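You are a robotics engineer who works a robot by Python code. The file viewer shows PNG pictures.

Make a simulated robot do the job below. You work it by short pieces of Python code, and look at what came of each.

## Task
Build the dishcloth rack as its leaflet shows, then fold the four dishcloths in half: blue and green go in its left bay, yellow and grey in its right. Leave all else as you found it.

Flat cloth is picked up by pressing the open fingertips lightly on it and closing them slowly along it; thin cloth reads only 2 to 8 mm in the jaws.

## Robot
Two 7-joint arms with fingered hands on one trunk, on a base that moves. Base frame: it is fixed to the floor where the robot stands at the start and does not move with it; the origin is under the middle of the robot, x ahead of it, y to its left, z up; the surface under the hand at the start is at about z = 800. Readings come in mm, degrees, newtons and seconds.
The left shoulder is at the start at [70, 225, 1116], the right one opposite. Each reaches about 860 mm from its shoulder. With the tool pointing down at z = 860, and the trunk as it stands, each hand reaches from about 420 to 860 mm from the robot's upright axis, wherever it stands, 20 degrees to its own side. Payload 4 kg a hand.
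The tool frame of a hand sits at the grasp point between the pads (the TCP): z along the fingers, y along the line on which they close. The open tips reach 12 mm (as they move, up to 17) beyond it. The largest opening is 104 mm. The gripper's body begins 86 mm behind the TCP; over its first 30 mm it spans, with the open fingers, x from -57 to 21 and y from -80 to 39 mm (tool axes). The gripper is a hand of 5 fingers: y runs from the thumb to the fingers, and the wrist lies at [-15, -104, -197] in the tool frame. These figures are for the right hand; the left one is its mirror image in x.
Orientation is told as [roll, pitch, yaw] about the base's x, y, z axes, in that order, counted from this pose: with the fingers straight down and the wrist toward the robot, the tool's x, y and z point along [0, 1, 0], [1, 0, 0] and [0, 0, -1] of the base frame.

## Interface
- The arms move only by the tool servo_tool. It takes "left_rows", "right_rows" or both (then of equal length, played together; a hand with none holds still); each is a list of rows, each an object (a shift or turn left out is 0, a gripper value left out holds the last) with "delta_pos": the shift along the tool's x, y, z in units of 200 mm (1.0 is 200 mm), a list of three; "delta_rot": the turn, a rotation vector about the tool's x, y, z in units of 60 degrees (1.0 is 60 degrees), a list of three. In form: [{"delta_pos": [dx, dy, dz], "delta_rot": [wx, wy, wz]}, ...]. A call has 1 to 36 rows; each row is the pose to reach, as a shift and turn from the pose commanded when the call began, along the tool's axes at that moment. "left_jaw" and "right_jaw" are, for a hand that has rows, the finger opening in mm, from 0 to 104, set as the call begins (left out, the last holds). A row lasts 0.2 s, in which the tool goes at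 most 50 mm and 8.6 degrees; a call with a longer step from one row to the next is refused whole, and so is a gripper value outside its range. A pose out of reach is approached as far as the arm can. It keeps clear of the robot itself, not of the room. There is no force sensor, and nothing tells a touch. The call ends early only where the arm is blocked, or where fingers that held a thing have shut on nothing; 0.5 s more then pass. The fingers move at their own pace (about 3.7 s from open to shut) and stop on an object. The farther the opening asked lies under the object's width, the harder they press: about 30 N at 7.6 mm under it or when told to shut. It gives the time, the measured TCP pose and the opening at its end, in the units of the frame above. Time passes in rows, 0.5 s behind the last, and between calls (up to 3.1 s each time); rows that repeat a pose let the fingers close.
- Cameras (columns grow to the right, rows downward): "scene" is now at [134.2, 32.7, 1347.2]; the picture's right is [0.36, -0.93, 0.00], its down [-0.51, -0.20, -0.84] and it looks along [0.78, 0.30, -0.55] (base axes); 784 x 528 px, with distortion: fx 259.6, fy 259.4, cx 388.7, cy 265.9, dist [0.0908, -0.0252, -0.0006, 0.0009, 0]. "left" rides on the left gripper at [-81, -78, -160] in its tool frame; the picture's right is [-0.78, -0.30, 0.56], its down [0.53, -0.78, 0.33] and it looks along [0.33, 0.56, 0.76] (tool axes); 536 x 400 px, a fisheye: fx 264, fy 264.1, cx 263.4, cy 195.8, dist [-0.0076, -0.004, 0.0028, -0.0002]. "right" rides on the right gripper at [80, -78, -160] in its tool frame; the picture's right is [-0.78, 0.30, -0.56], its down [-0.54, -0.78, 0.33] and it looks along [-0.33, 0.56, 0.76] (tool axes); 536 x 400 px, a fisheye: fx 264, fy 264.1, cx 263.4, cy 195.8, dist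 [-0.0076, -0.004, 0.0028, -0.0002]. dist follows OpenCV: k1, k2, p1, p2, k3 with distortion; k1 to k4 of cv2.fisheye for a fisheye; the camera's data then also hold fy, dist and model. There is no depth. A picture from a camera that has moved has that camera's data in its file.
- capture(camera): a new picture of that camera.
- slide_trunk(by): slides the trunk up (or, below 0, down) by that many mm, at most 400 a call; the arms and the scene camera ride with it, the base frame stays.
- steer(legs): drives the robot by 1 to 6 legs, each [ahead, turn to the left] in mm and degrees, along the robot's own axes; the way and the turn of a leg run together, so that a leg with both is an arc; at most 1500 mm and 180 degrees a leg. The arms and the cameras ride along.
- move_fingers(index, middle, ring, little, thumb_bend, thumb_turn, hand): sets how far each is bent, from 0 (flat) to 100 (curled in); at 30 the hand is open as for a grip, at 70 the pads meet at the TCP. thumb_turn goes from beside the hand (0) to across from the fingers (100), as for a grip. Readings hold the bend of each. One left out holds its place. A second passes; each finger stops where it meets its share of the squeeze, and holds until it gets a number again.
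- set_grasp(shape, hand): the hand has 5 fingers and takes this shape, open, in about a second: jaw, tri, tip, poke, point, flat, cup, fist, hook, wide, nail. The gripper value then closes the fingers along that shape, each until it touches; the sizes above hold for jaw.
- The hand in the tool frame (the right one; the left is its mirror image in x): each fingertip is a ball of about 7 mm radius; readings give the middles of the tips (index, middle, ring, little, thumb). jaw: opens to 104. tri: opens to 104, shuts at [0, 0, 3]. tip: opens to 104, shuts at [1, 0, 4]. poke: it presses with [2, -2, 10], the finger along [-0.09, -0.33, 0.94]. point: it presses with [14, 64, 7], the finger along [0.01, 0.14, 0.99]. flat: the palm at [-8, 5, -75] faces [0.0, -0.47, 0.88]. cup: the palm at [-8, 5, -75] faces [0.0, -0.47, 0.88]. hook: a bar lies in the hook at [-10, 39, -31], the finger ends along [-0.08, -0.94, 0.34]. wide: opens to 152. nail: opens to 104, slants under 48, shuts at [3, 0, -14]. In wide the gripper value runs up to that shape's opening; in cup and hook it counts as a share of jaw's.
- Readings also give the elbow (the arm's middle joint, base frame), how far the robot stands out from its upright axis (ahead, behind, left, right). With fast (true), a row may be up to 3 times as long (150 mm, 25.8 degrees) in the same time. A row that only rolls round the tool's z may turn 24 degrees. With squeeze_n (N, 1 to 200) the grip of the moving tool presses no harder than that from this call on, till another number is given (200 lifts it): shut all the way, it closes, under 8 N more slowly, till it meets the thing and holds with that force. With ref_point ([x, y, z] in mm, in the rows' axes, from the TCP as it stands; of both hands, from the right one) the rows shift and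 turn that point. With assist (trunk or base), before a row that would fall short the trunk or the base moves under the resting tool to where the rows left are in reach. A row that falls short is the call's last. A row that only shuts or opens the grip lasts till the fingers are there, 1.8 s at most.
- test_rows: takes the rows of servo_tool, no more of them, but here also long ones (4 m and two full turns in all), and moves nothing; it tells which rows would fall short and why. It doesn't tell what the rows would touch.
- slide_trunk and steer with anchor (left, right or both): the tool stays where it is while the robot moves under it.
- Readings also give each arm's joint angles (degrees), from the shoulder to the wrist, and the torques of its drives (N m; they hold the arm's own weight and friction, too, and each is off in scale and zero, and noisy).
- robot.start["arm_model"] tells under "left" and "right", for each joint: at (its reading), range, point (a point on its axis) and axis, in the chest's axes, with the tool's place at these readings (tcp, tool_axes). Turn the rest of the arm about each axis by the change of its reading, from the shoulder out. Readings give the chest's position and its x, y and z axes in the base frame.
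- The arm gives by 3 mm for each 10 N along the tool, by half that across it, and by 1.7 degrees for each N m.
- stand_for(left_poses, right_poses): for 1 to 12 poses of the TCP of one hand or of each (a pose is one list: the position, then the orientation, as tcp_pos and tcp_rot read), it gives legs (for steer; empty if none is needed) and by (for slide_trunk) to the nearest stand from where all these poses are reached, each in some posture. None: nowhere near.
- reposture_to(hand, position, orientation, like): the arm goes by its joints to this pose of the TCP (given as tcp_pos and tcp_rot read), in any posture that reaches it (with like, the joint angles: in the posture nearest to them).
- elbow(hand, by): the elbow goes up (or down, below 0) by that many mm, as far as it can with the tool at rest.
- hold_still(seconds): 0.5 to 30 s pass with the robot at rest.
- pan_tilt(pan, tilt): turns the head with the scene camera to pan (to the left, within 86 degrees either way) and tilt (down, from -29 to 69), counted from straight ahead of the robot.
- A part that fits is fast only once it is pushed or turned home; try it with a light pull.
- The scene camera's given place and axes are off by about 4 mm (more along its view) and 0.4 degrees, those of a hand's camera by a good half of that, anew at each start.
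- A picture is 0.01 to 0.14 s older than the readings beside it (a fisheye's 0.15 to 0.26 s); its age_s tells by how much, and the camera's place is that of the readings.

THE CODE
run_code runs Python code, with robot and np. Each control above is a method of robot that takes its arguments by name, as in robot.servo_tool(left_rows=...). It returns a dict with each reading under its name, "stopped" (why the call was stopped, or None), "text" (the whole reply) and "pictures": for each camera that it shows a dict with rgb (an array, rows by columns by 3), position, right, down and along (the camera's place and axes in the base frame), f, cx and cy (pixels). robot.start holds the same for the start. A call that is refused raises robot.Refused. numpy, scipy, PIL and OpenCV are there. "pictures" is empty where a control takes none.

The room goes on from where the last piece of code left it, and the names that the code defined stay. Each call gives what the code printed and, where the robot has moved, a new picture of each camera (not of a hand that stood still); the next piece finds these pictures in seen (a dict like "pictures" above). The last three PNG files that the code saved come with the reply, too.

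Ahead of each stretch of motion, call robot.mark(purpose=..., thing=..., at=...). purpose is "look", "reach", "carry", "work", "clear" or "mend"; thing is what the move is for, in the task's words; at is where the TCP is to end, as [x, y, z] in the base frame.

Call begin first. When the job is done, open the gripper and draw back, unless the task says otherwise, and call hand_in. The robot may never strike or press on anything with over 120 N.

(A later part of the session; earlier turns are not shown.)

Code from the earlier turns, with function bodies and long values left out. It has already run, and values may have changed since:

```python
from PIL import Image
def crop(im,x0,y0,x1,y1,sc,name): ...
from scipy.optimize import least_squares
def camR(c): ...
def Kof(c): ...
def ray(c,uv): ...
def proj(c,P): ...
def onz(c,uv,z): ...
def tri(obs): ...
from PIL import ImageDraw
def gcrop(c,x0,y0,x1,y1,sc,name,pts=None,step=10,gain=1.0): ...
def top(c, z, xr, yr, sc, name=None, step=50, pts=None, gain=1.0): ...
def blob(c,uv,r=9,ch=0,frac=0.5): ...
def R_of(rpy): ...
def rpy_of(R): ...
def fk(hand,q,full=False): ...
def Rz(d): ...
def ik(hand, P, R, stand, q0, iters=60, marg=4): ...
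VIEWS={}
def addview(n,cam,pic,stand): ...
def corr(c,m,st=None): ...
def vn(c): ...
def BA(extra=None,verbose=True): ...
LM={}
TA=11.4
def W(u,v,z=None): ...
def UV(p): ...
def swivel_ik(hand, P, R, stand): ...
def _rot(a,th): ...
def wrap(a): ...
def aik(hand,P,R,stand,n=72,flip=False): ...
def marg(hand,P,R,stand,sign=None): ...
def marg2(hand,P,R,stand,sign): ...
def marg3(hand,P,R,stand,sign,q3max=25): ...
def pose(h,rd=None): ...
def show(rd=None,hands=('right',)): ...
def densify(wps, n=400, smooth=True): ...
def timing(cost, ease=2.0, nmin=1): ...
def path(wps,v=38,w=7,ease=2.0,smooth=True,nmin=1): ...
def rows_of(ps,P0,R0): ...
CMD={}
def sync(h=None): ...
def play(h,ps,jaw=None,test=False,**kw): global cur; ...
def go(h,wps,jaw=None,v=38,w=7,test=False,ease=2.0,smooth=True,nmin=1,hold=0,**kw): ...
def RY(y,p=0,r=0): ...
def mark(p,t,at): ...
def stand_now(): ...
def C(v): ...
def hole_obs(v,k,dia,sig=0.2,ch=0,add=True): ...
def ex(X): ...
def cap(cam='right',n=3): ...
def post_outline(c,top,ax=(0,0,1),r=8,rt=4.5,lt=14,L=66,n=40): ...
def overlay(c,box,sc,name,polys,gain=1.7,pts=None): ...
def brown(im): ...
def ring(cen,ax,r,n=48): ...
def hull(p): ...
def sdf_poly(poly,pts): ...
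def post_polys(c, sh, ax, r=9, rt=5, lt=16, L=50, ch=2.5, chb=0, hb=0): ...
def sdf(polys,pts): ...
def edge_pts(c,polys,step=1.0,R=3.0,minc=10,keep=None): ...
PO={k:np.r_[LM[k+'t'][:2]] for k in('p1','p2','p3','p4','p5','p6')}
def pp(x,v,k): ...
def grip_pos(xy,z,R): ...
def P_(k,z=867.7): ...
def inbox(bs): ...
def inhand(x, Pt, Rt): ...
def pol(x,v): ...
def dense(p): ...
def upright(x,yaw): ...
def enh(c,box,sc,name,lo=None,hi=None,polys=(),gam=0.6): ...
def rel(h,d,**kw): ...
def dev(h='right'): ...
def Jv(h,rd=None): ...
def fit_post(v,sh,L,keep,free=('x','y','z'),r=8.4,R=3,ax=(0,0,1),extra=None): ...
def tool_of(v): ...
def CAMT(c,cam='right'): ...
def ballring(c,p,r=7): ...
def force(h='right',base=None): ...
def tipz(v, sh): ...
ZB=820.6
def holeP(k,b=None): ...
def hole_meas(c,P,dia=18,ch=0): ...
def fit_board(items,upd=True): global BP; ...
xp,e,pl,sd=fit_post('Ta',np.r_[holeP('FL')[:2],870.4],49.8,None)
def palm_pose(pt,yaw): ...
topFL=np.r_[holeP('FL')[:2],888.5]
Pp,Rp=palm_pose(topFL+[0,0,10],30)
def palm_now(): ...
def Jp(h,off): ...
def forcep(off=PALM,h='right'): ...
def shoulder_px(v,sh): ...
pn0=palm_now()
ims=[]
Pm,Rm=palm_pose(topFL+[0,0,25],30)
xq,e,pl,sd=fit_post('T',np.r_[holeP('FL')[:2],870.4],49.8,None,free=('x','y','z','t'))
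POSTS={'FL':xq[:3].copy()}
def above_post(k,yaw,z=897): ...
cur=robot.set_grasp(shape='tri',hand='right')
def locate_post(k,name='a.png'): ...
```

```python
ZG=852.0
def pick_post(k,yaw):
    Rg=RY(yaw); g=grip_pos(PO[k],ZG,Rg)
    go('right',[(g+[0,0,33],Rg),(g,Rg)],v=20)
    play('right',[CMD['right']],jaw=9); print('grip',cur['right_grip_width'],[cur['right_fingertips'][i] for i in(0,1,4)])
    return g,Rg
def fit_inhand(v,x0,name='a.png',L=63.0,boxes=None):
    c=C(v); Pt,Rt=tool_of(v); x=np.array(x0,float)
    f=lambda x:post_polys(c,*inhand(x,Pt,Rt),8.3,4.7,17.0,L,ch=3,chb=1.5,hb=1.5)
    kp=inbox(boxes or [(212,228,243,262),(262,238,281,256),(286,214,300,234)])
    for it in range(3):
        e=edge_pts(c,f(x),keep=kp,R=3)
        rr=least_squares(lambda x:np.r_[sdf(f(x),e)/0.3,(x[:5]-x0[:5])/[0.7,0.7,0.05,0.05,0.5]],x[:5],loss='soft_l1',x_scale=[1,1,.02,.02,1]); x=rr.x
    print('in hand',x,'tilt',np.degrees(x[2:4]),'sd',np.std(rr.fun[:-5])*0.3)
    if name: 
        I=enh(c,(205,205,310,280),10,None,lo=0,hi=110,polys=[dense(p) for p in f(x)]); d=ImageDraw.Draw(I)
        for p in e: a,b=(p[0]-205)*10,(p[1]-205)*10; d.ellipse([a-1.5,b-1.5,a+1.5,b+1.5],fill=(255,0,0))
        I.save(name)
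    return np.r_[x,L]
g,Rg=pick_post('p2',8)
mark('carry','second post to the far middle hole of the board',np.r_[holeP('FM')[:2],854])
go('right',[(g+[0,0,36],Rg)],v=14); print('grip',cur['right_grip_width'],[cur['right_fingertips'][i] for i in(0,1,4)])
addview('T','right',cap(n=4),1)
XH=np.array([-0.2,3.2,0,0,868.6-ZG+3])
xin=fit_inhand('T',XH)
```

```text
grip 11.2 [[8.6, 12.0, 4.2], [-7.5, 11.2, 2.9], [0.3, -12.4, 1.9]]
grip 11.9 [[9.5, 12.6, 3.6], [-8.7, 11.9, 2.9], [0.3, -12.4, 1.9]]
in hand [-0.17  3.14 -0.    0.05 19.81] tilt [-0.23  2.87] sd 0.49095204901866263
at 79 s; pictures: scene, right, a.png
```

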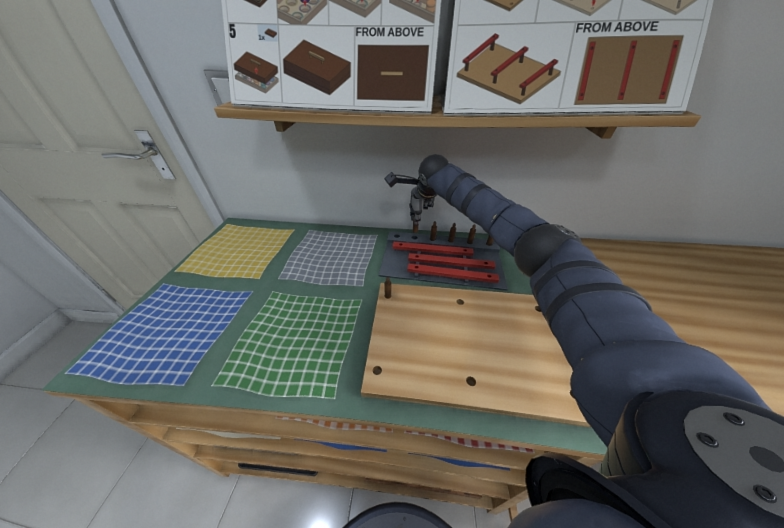

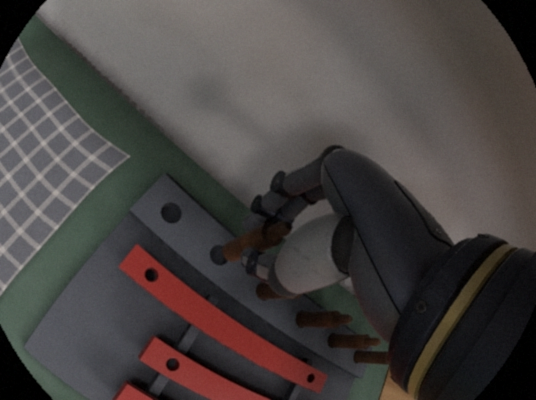

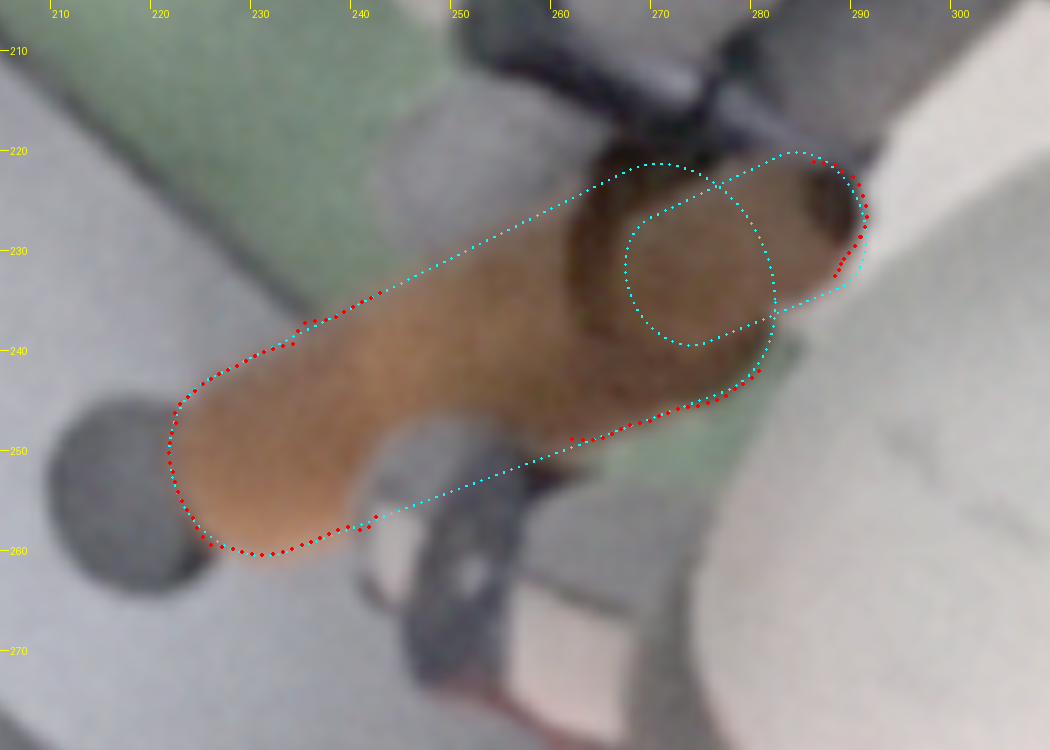

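```python
def pre_hole(k,xin,yaw):
    Rn,bot=upright(xin,yaw); off=Rz(TA+yaw)@np.array([17,-3,0.])
    return holeP(k)+off+[0,0,14]-Rn@bot,Rn
def look_hole(k,xin,name='a.png'):
    addview('T','right',cap(n=4),1); c=C('T')
    x=fit_inhand('T',np.r_[XH[:2],xin[2:4],XH[4]],name=None)
    p,d=hole_meas(c,holeP(k)); print('hole',k,(p-holeP(k))[:2],'d %.1f'%d)
    Pt,Rt=tool_of('T')
    pl=post_polys(c,*inhand(x,Pt,Rt),8.3,4.7,17.0,63,ch=3,chb=1.5,hb=1.5)
    if name: enh(c,(190,205,305,295),9,name,lo=0,hi=140,polys=[dense(q) for q in pl]+[proj(c,ring(p,[0,0,1],9))])
    # told pose minus commanded pose carries over to the short last move
    return x,p,Pt-CMD['right'][0],Rt@CMD['right'][1].T
Pa,Ra=pre_hole('FM',xin,5)
go('right',[(W(900,180,892),RY(7)),(Pa+W(25,6,8),Ra),(Pa,Ra)],test=True)
go('right',[(W(900,180,892),RY(7)),(Pa+W(25,6,8),Ra),(Pa,Ra)],v=34); dev(); show()
xin,hp,eP,eR=look_hole('FM',xin)
```

```text
every row is in reach
right fingertips at the last pose, as now bent (base frame): [[721.0, 253.0, 878.0], [725.0, 236.0, 879.0], [711.0, 215.0, 947.0], [713.0, 203.0, 952.0], [699.0, 238.0, 878.0]]
z 880.8 dev [-0.63 -0.87  0.17] rot [ 0.01  0.08 -0.  ] w 12.2 tq [6.73, 7.24, 7.28, 0.35, -0.79, 0.19, 0.09] None
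right uv [743.94  95.44 880.8 ] rot [-0.2 -2.8  5. ] w 12.2 q [ 51.  85. -59. 130.  44. -74.  76.]
t 82.0 stopped None
in hand [-0.24  3.46 -0.01  0.05 19.65] tilt [-0.72  3.14] sd 0.4255499698942891
hole FM [-2.2  -1.11] d 18.4
at 82 s; pictures: scene, right, a.png
```

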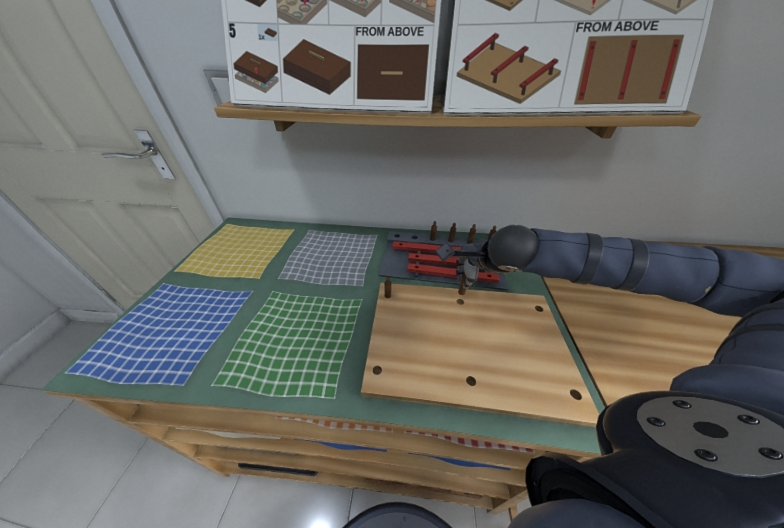

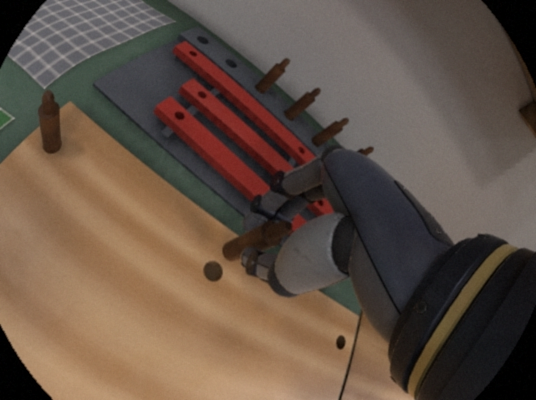

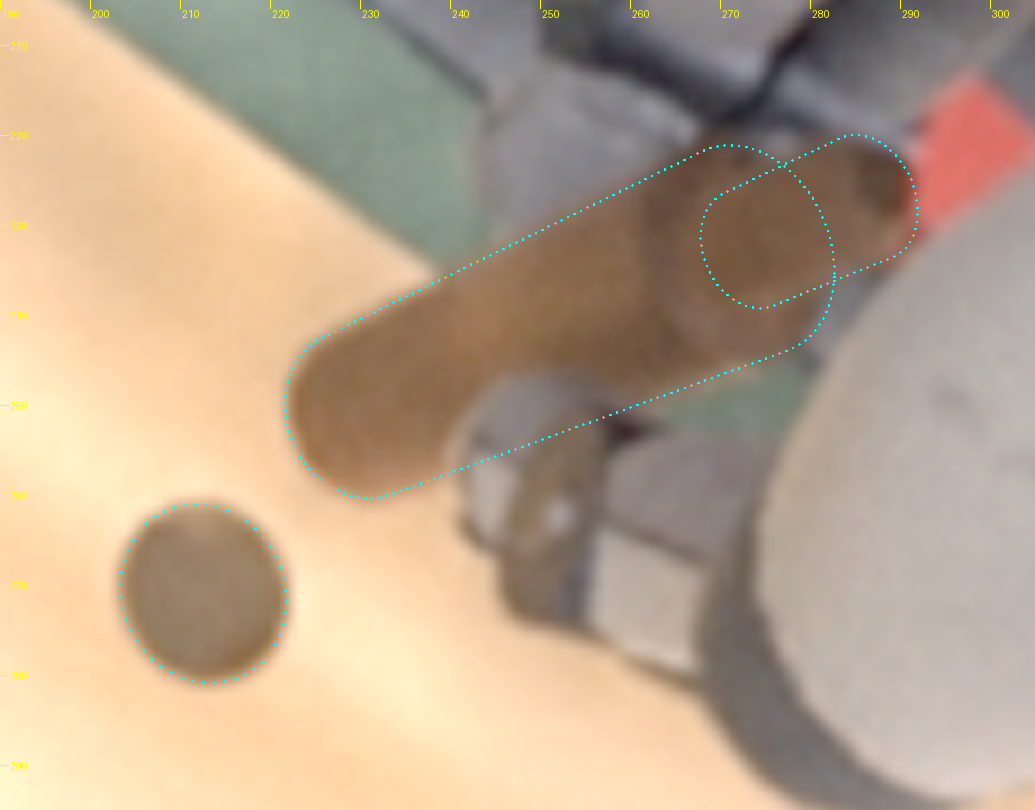

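```python
print(VIEWS['T'][1]['position'])
xin,hp,eP,eR=look_hole('FM',xin); print(VIEWS['T'][1]['position'],eP)
print(hole_meas(C('T'),holeP('FR'))[0]-holeP('FR'))
print(fit_post('T',np.r_[holeP('FL')[:2],870.9],50.3,None,free=('x','y'))[0][:2]-holeP('FL')[:2])
addview('S5','scene',cap('scene',3),1)
fit_board([('S5',k) for k in('FM','FR','NL','NM','NR')],upd=False)
```

```text
[ 605.9  294.8 1036.6]
in hand [-0.33  3.57 -0.01  0.06 19.5 ] tilt [-0.81  3.2 ] sd 0.38756392614019003
hole FM [-2.19 -1.11] d 18.4
[ 605.9  294.8 1036.6] [-0.76 -0.63  0.29]
[-2.22 -0.87  0.  ]
[-2.56 -2.51]
  S5 FM [ 0.12 -0.05] d 17.7
  S5 FR [-0.23  0.1 ] d 17.3
  S5 NL [ 0.01 -0.05] d 18.4
  S5 NM [-0.05  0.1 ] d 18.2
  S5 NR [ 0.13 -0.09] d 17.9
board [599.06 221.29  11.07] change [0.12 0.16 0.02]
at 82 s; pictures: a.png
```

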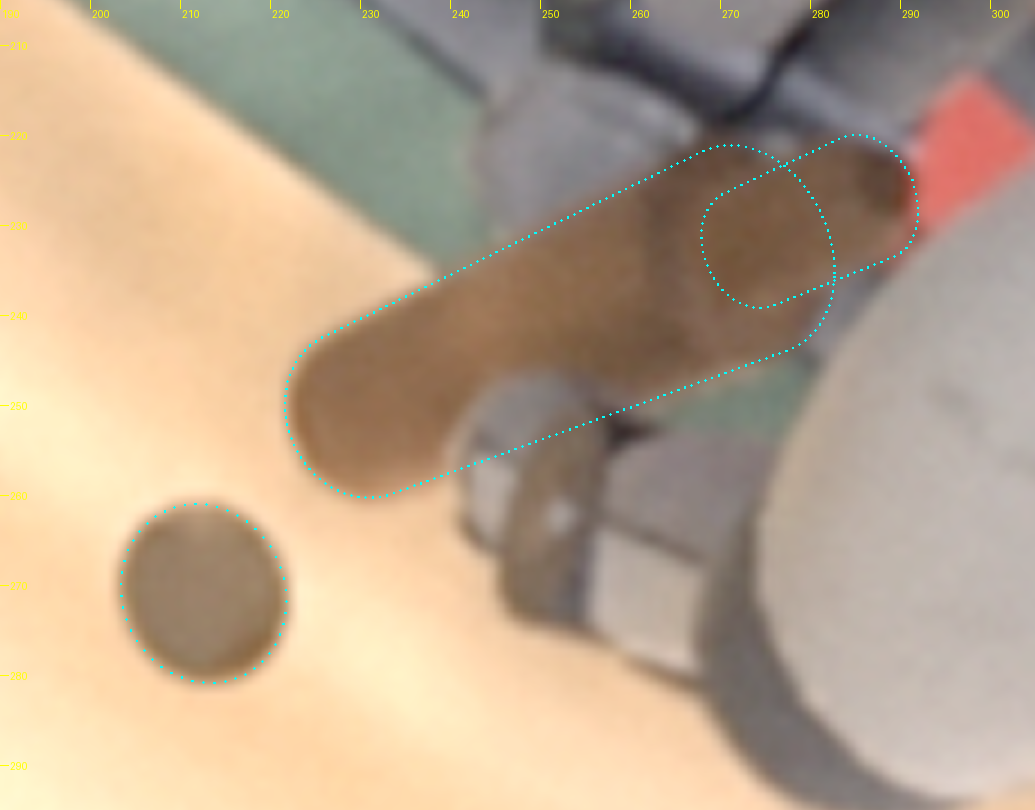

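```python
def insert(k,xin,hp,depth=12.6,push=5):
    Pt,Rt=tool_of('T'); sh,ax=inhand(xin,Pt,Rt); bot=sh-ax*xin[5]
    D=hp-bot; P,R=CMD['right']; over=P+D
    print('shift',D,'axis',ax)
    go('right',[(over+[0,0,6]-np.r_[D[:2],0]*0.06,R),(over+[0,0,2.5],R),(over+[0,0,-4],R)],v=6); e=dev()
    if e[2]>1.8: print('on the rim?'); return False
    go('right',[(over+[0,0,-depth-push],R)],v=5); e=dev()
    print('depth reached',over[2]-pose('right')[0][2])
    return over
ov=insert('FM',xin,hp)
def seatpic(k,hp,name='a.png'):
    addview('T2','right',cap(n=3),1); c=C('T2'); sh=np.r_[hp[:2],870.9]
    print('tip',tipz('T2',sh)); enh(c,(205,205,310,280),9,name,lo=0,hi=130,polys=[dense(p) for p in post_polys(c,sh,[0,0,1],8.4,4.8,16.6,50.3)])
seatpic('FM',hp)
```

```text
shift [-18.63  -2.72 -14.  ] axis [ 0.01 -0.01  1.  ]
z 866.1 dev [ 0.1  -0.15  3.47] rot [ 0.04 -0.02 -0.  ] w 11.2 tq [4.43, 6.12, 4.75, 0.56, -0.09, 0.03, 0.04] None
on the rim?
tip 0.8439967882668115
at 84 s; pictures: scene, right, a.png
```

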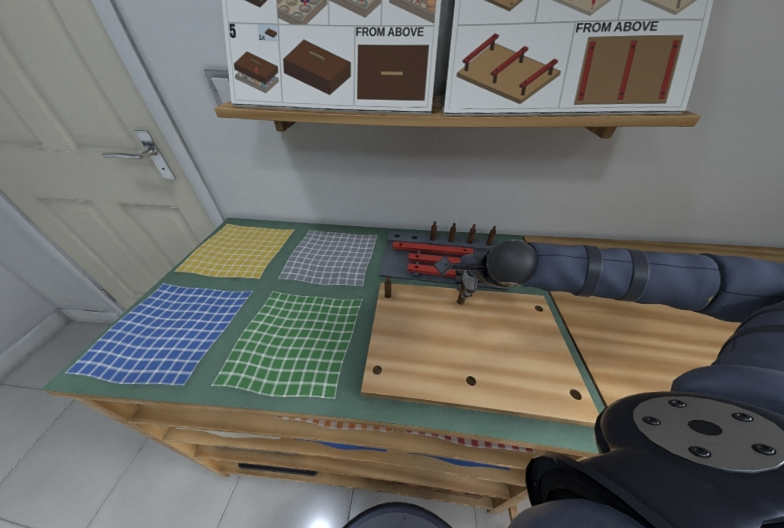

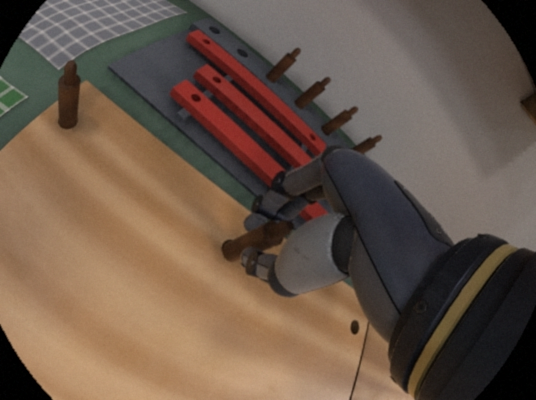

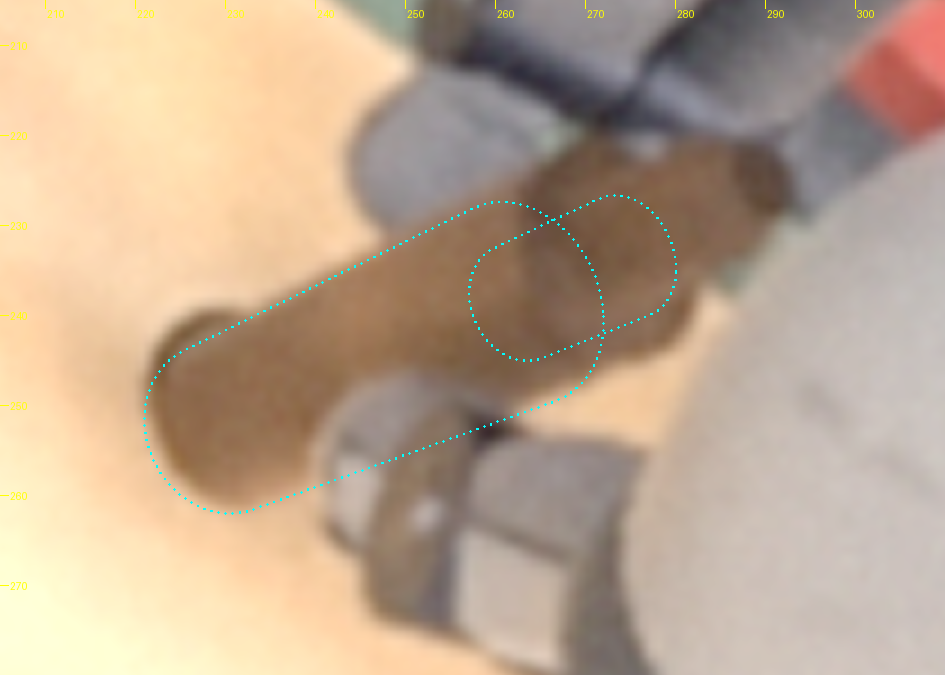

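```python
print(hole_meas(C('T2'),holeP('FR'))[0]-holeP('FR'))
print(fit_post('T2',np.r_[holeP('FL')[:2],870.9],50.3,None,free=('x','y'))[0][:2]-holeP('FL')[:2])
for v in('T','T2'):
    for k in('r1L','r2L'): 
        try: print(v,k,hole_meas(C(v),LM[k],10)[0]-LM[k])
        except Exception as ex_: print(ex_)
    print(VIEWS[v][1]['position'],VIEWS[v][1]['along'],VIEWS[v][1]['right'],VIEWS[v][1]['age_s'])
addview('T3','right',cap(n=4),1); print(VIEWS['T3'][1]['position'],VIEWS['T3'][1]['age_s'])
c=C('T3')
x2=fit_inhand('T3',np.r_[XH[:2],xin[2:4],XH[4]],name=None,boxes=[(233,228,243,245),(225,256,243,264),(262,238,281,256),(286,214,300,234)])
Pt,Rt=tool_of('T3'); pl=post_polys(c,*inhand(x2,Pt,Rt),8.3,4.7,17.0,63,ch=3,chb=1.5,hb=1.5)
enh(c,(212,228,252,268),24,'a.png',lo=0,hi=140,polys=[dense(q) for q in pl]+[proj(c,ring(holeP('FM'),[0,0,1],9.1))])
```

```text
[ 0.83 -0.62  0.  ]
[ 0.08 -0.65]
T r1L [-2.86 -1.84  0.  ]
T r2L [-3.33 -1.89  0.  ]
[ 605.9  294.8 1036.6] [ 0.66 -0.16 -0.73] [ 0.48 -0.67  0.57] 0.173
T2 r1L [ 0.95 -0.12  0.  ]
T2 r2L [ 0.59 -0.47  0.  ]
[ 587.9  292.6 1021.6] [ 0.66 -0.16 -0.73] [ 0.47 -0.67  0.57] 0.173
[ 587.9  292.6 1021.6] 0.173
in hand [-0.46  3.23 -0.03  0.07 20.46] tilt [-1.68  4.28] sd 0.44289340224235396
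at 84 s; pictures: a.png
```

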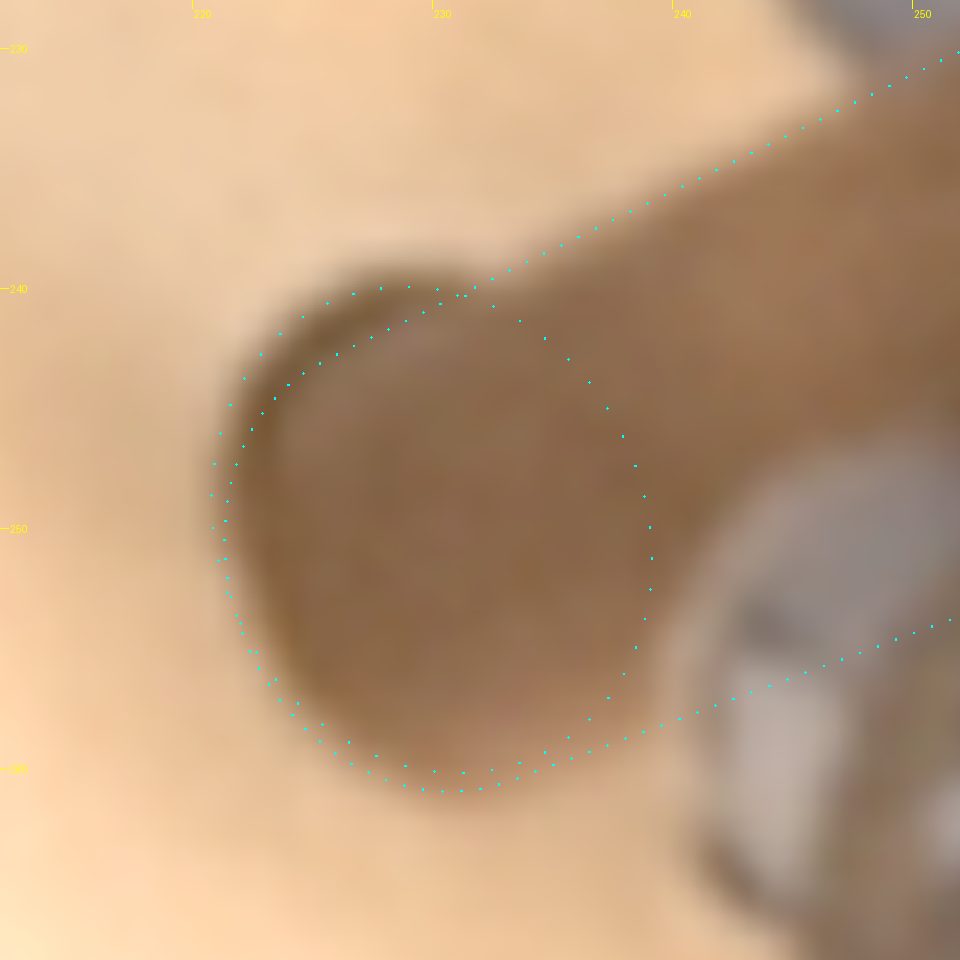

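```python
D=onz(c,np.array([229.8,249.1]),ZB)-onz(c,np.array([231.2,251.2]),ZB); print(D)
P,R=CMD['right']; zc=866.4
mark('mend','second post into the far middle hole',np.r_[P[:2]+D[:2],854])
go('right',[(np.r_[P[:2],zc+1.5],R),(np.r_[P[:2]+D[:2],zc+1.5],R),(np.r_[P[:2]+D[:2],zc-5],R)],v=2.5,smooth=False); e=dev()
if e[2]<1.8:
    mark('work','press the second post home',np.r_[P[:2]+D[:2],854])
    go('right',[(np.r_[P[:2]+D[:2],zc-12.6-8],R)],v=5); e=dev()
seatpic('FM',holeP('FM'))
```

```text
[0.51 2.16 0.  ]
z 861.4 dev [ 0.19 -0.51  0.  ] rot [-0.02  0.17 -0.  ] w 10.1 tq [6.72, 7.05, 6.86, 0.72, -0.82, 0.16, 0.1] None
z 851.4 dev [ 0.89 -0.81  5.6 ] rot [ 0.12 -0.31 -0.1 ] w 11.9 tq [3.49, 6.07, 3.59, 0.98, 0.38, 0.21, 0.09] None
tip -1.4333602498781388
at 88 s; pictures: scene, right, a.png
```

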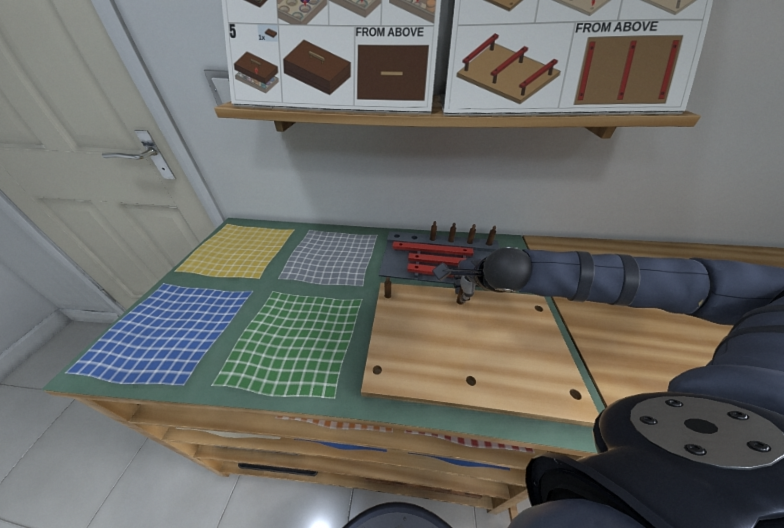

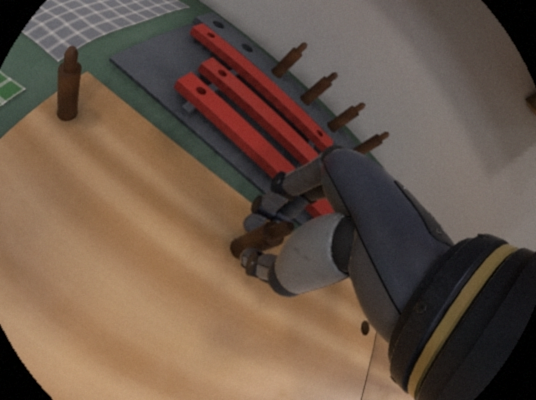

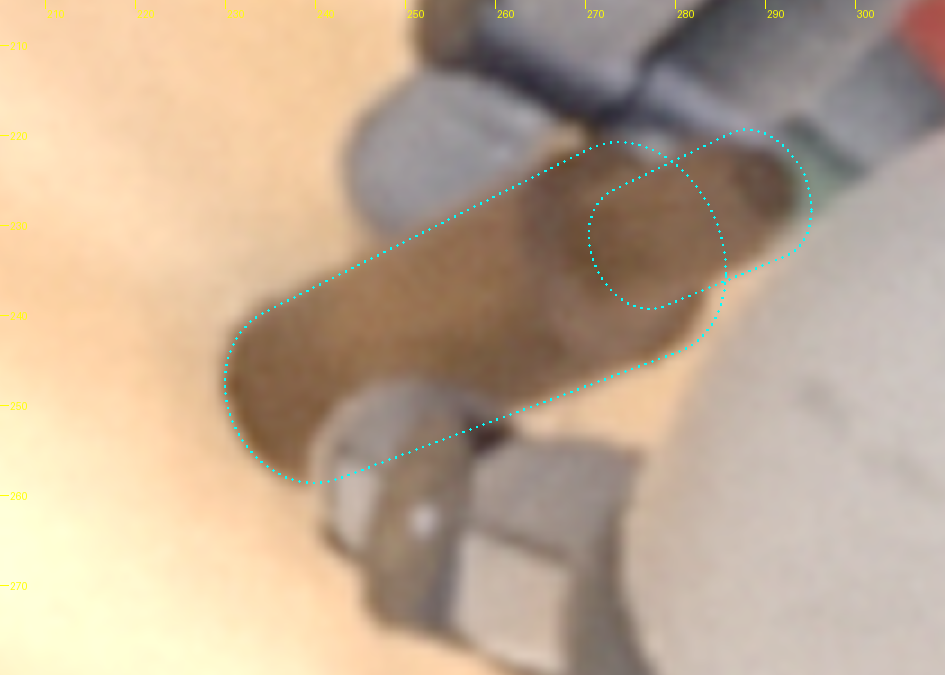

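```python
P,R=CMD['right']
go('right',[(np.r_[P[:2],856.5],R)],v=5,hold=1); e=dev()
seatpic('FM',holeP('FM'))
```

```text
z 856.7 dev [ 0.09 -0.61  0.2 ] rot [-0.02  0.17 -0.  ] w 10.4 tq [6.64, 7.56, 6.86, 0.87, -0.78, 0.21, 0.1] None
tip 0.9597950731028079
at 89 s; pictures: scene, right, a.png
```

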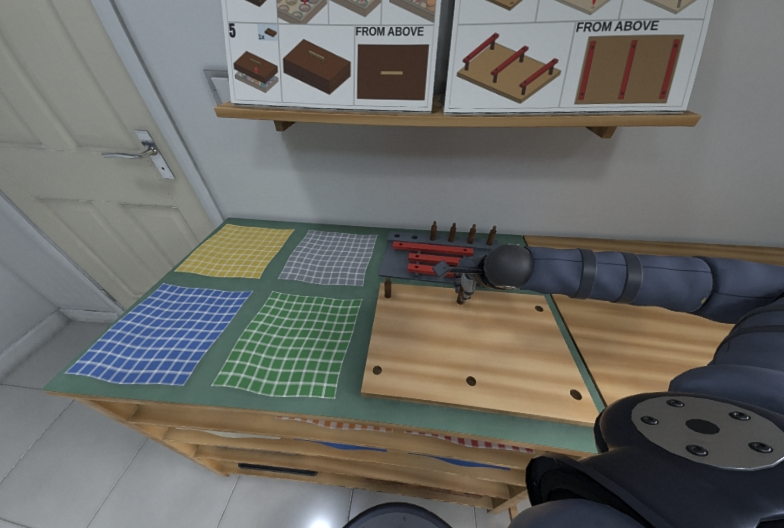

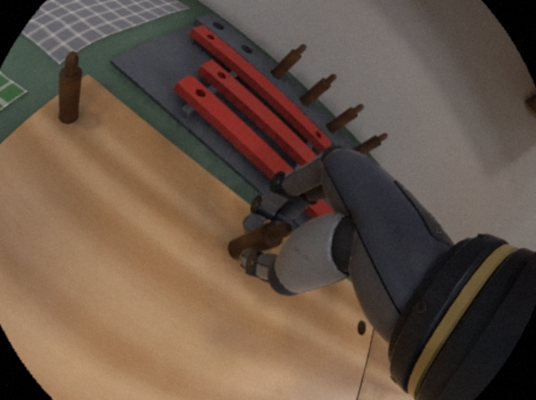

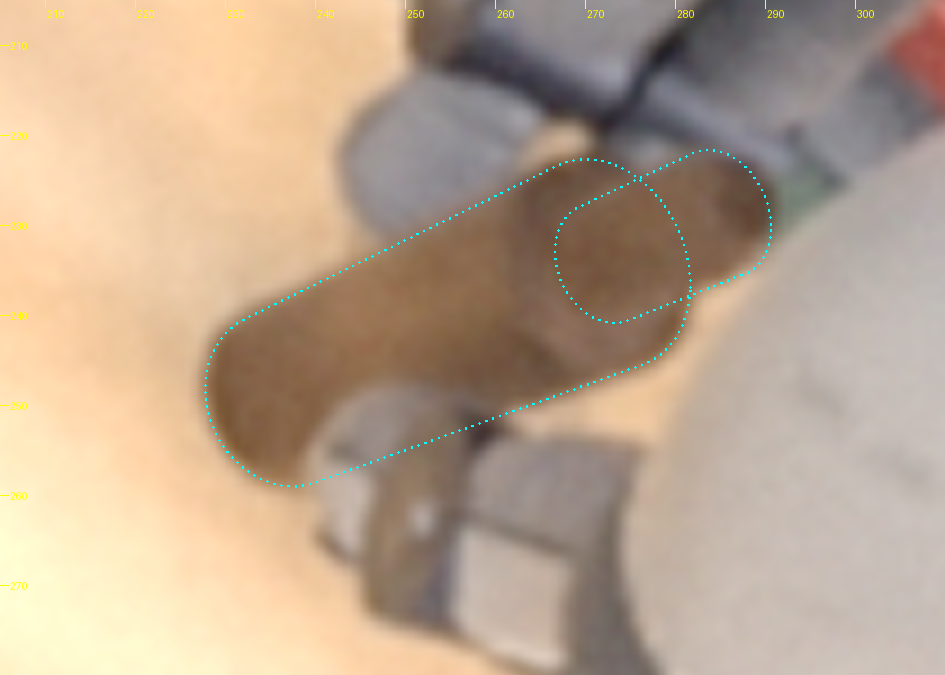

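```python
go('right',[(np.r_[P[:2],849.5],R)],v=5); e=dev()
mark('clear','second post',np.r_[P[:2],902])
go('right',[(np.r_[P[:2],851.5],R)],v=5,jaw=34,hold=2)
go('right',[(np.r_[P[:2],885],R),(np.r_[P[:2],904]+W(8,0,0),R)],v=22,hold=1); dev()
def check_post(k,name='a.png'):
    addview('T2','right',cap(n=3),1); c=C('T2')
    xq,e,pl,sd=fit_post('T2',np.r_[holeP(k)[:2],870.9],50.3,None); print(k,'shoulder z %.1f'%xq[2],'off',xq[:2]-holeP(k)[:2],'sd %.2f'%sd); POSTS[k]=xq[:3].copy()
    u=proj(c,xq[:3]-[0,0,18]).astype(int)
    if name: enh(c,(u[0]-45,u[1]-35,u[0]+45,u[1]+35),8,name,lo=0,hi=130,polys=[dense(p) for p in pl])
check_post('FM','b.png')
mark('reach','third post of the dishcloth rack',grip_pos(PO['p3'],ZG,RY(4)))
go('right',[(W(880,135,903),RY(4)),(above_post('p3',4),RY(4))],v=36,hold=2); dev()
locate_post('p3')
```

```text
z 851.7 dev [ 0.59 -0.81  2.2 ] rot [ 0.07 -0.12 -0.  ] w 11.5 tq [5.05, 6.41, 5.18, 0.87, -0.07, 0.12, 0.01] None
z 904.5 dev [-0.75 -0.9   0.5 ] rot [-0.02  0.17 -0.  ] w 34.2 tq [6.47, 7.05, 7.18, -0.22, -0.91, 0.22, 0.11] None
FM shoulder z 871.3 off [0.83 0.42] sd 0.25
z 897.1 dev [-0.36 -1.02  0.1 ] rot [-0.26 -0.18 -0.  ] w 34.2 tq [16.96, 2.96, 6.35, 1.94, -0.52, 0.69, 0.09] None
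p3 moved [-1.26 -0.35] sd 0.4802201032054649
at 96 s; pictures: scene, right, b.png, a.png
```

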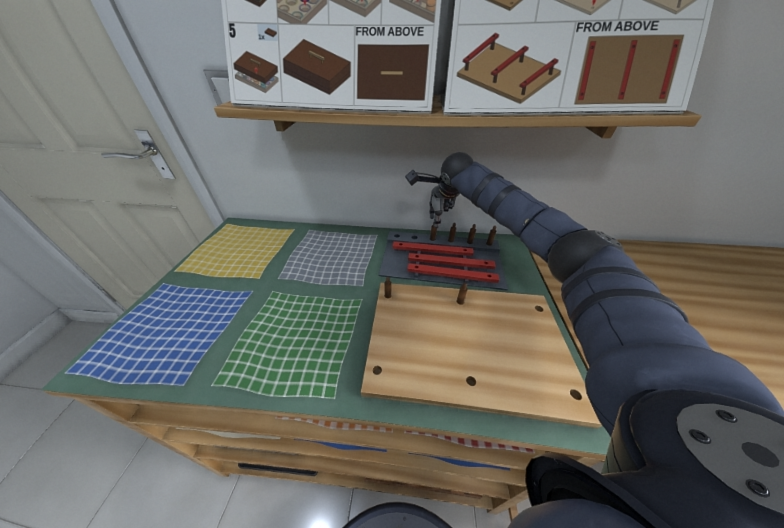

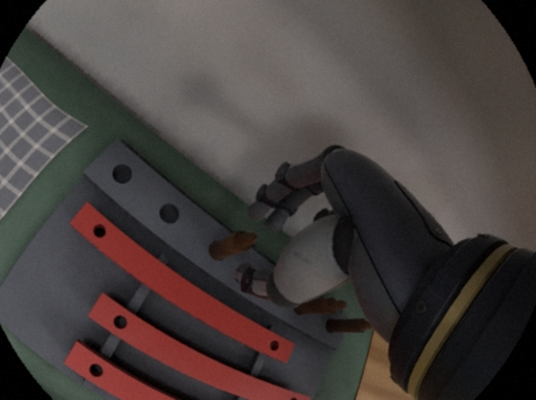

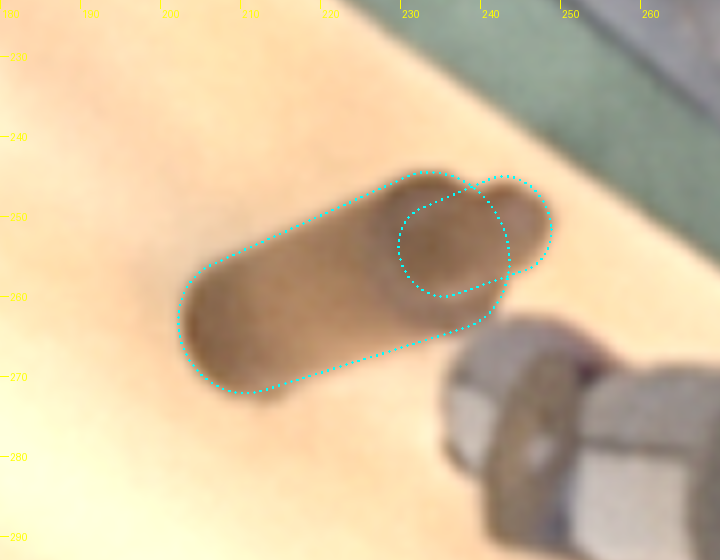

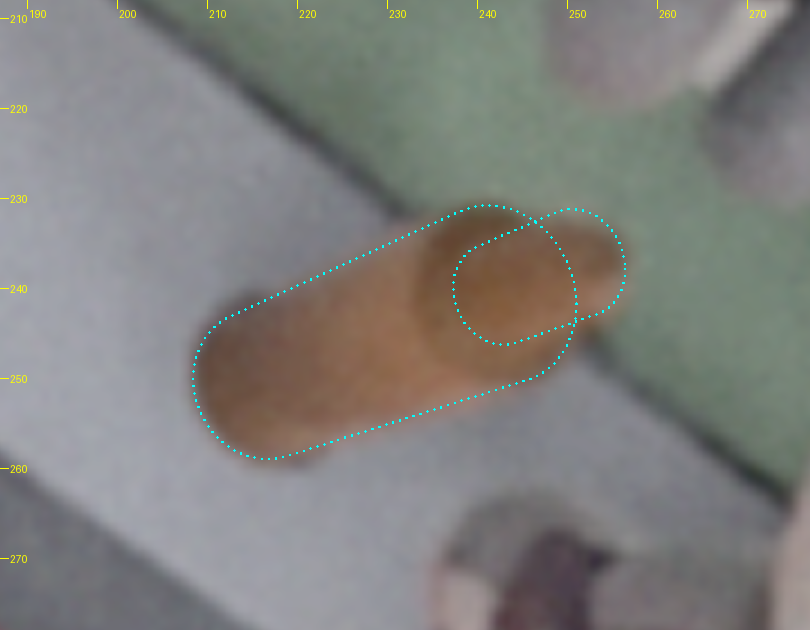

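```python
g,Rg=pick_post('p3',4)
mark('carry','third post to the far right hole of the board',np.r_[holeP('FR')[:2],854])
go('right',[(g+[0,0,38],Rg)],v=16); print('grip',cur['right_grip_width'],[cur['right_fingertips'][i] for i in(0,1,4)])
addview('T','right',cap(n=3),1); xin=fit_inhand('T',XH)
for k,yaw in(('FR',0),('FR',25),('NL',70),('NL',90),('NM',90),('NR',45)):
    Pa,Ra=pre_hole(k,xin,yaw); print(k,yaw); go('right',[(W(900,150,892),RY(4)),(Pa,Ra),(Pa+Rz(TA+yaw)@[-17,3,-35],Ra),(Pa+Rz(TA+yaw)@[-17,3,28],Ra)],test=True)
```

```text
grip 12.2 [[9.2, 12.3, 3.1], [-9.6, 11.8, 3.1], [0.1, -12.6, 1.9]]
grip 11.2 [[9.2, 12.3, 3.1], [-8.6, 12.6, 3.8], [-0.3, -14.2, 2.9]]
in hand [-0.85  1.74 -0.04  0.   19.62] tilt [-2.54  0.2 ] sd 0.3719051764086047
FR 0
every row is in reach
right fingertips at the last pose, as now bent (base frame): [[741.0, 70.0, 905.0], [744.0, 52.0, 906.0], [731.0, 37.0, 976.0], [732.0, 25.0, 982.0], [717.0, 56.0, 906.0]]
FR 25
every row is in reach
right fingertips at the last pose, as now bent (base frame): [[735.0, 72.0, 905.0], [746.0, 58.0, 906.0], [740.0, 38.0, 976.0], [746.0, 28.0, 982.0], [719.0, 50.0, 906.0]]
NL 70
right hand would fall short: row 17, 18, 19 (row 17: joint 4 at its end (1 is at the shoulder); short by 13.0 mm and 0.0 degrees; the last pose is in reach with the trunk moved by -100.0 mm; with assist the robot looks for a place from which the rows are in reach)
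right fingertips at the last pose, as now bent (base frame): [[457.0, 395.0, 905.0], [475.0, 392.0, 906.0], [485.0, 374.0, 976.0], [496.0, 371.0, 982.0], [462.0, 368.0, 906.0]]
NL 90
every row is in reach
right fingertips at the last pose, as now bent (base frame): [[453.0, 391.0, 905.0], [471.0, 395.0, 906.0], [487.0, 381.0, 976.0], [499.0, 383.0, 982.0], [467.0, 367.0, 906.0]]
NM 90
right hand would fall short: row 13, 14, 15, 16, 17, 18, 19, 20 (row 13: joint 4 at its end (1 is at the shoulder); short by 25.0 mm and 6.0 degrees; the last pose is in reach with the trunk moved by 100.0 mm; with assist the robot looks for a place from which the rows are in reach)
right fingertips at the last pose, as now bent (base frame): [[489.0, 210.0, 905.0], [506.0, 213.0, 906.0], [522.0, 200.0, 976.0], [534.0, 201.0, 982.0], [503.0, 186.0, 906.0]]
NR 45
every row is in reach
right fingertips at the last pose, as now bent (base frame): [[534.0, 34.0, 905.0], [549.0, 24.0, 906.0], [550.0, 3.0, 976.0], [560.0, -4.0, 982.0], [527.0, 7.0, 906.0]]
at 100 s; pictures: scene, right, a.png
```

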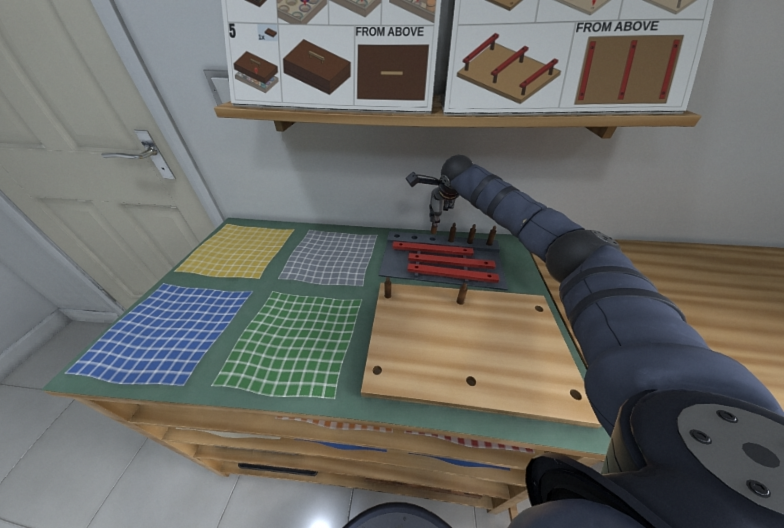

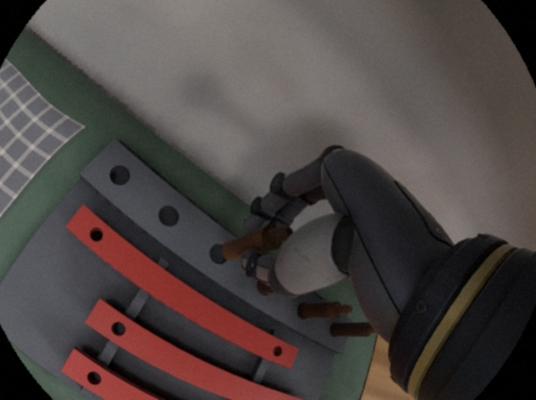

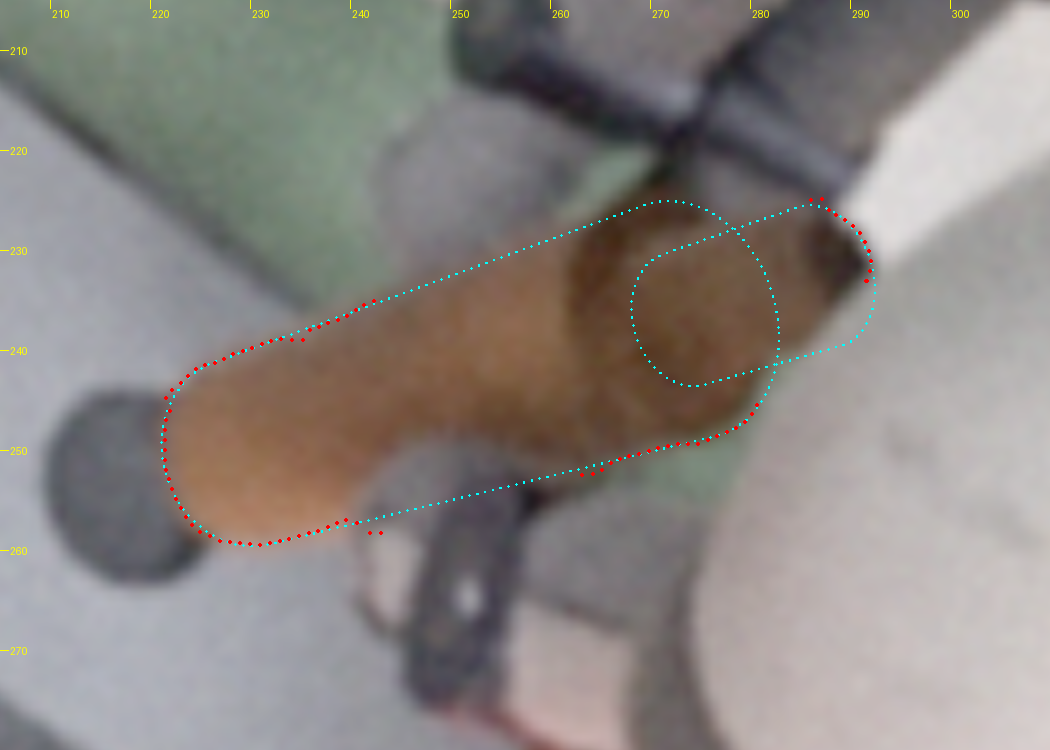

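```python
Pa,Ra=pre_hole('FR',xin,8)
go('right',[(W(930,125,894),RY(4)),(Pa+W(28,22,10),Ra),(Pa,Ra)],v=36,hold=2); dev(); show()
xin,hp,eP,eR=look_hole('FR',xin)
```

```text
z 881.6 dev [-0.01 -0.69  0.67] rot [-0.24 -0.09 -0.01] w 11.9 tq [1.74, 8.03, 7.37, -1.3, -0.43, 0.36, 0.06] None
right uv [744.95 -87.78 881.6 ] rot [-2.8 -0.2  8. ] w 11.9 q [ 52. 115. -72. 121.  62. -40.  50.]
t 103.2 stopped None
in hand [-0.48  1.89 -0.03  0.01 20.24] tilt [-1.83  0.85] sd 0.4534766155679566
hole FR [ 0.33 -0.16] d 18.2
at 103 s; pictures: scene, right, a.png
```

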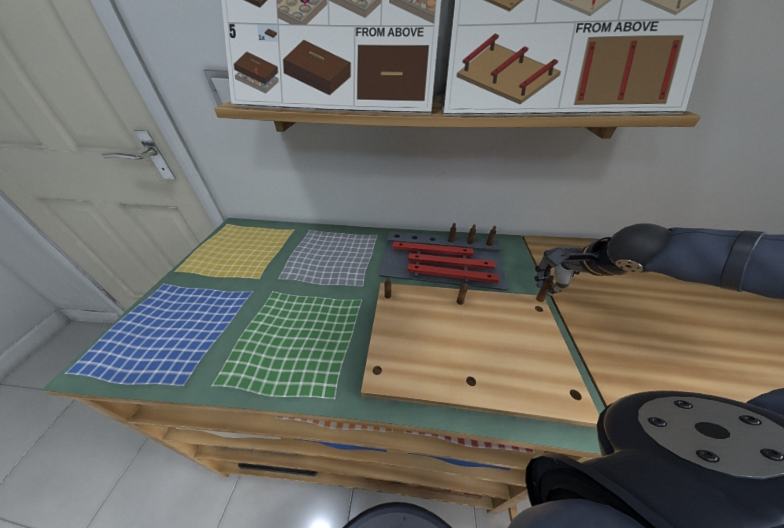

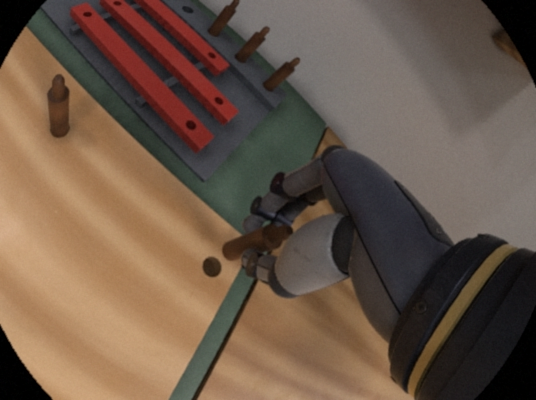

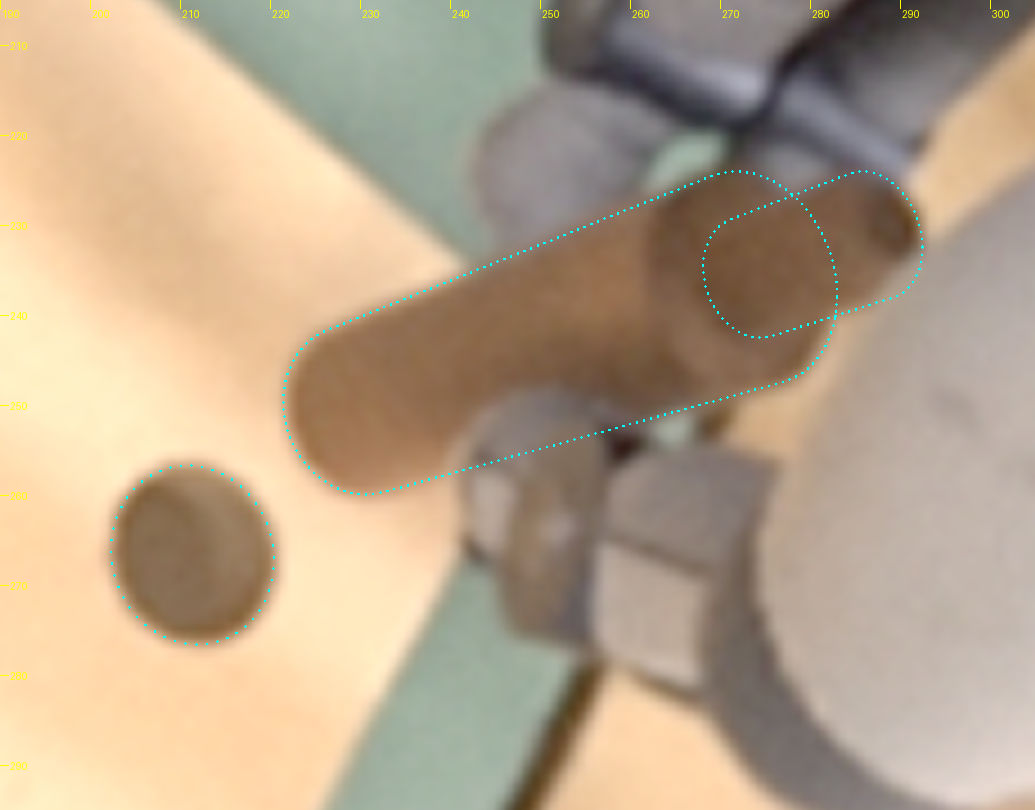

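```python
ov=insert('FR',xin,hp,depth=13.5,push=4)
seatpic('FR',hp)
```

```text
shift [-16.26  -2.01 -15.31] axis [0.01 0.02 1.  ]
z 865.5 dev [-0.15  0.92  3.88] rot [-0.18 -0.28 -0.01] w 11.2 tq [-0.17, 7.47, 4.6, -1.21, -0.23, -0.37, -0.05] None
on the rim?
tip 1.773209452290155
at 105 s; pictures: scene, right, a.png
```

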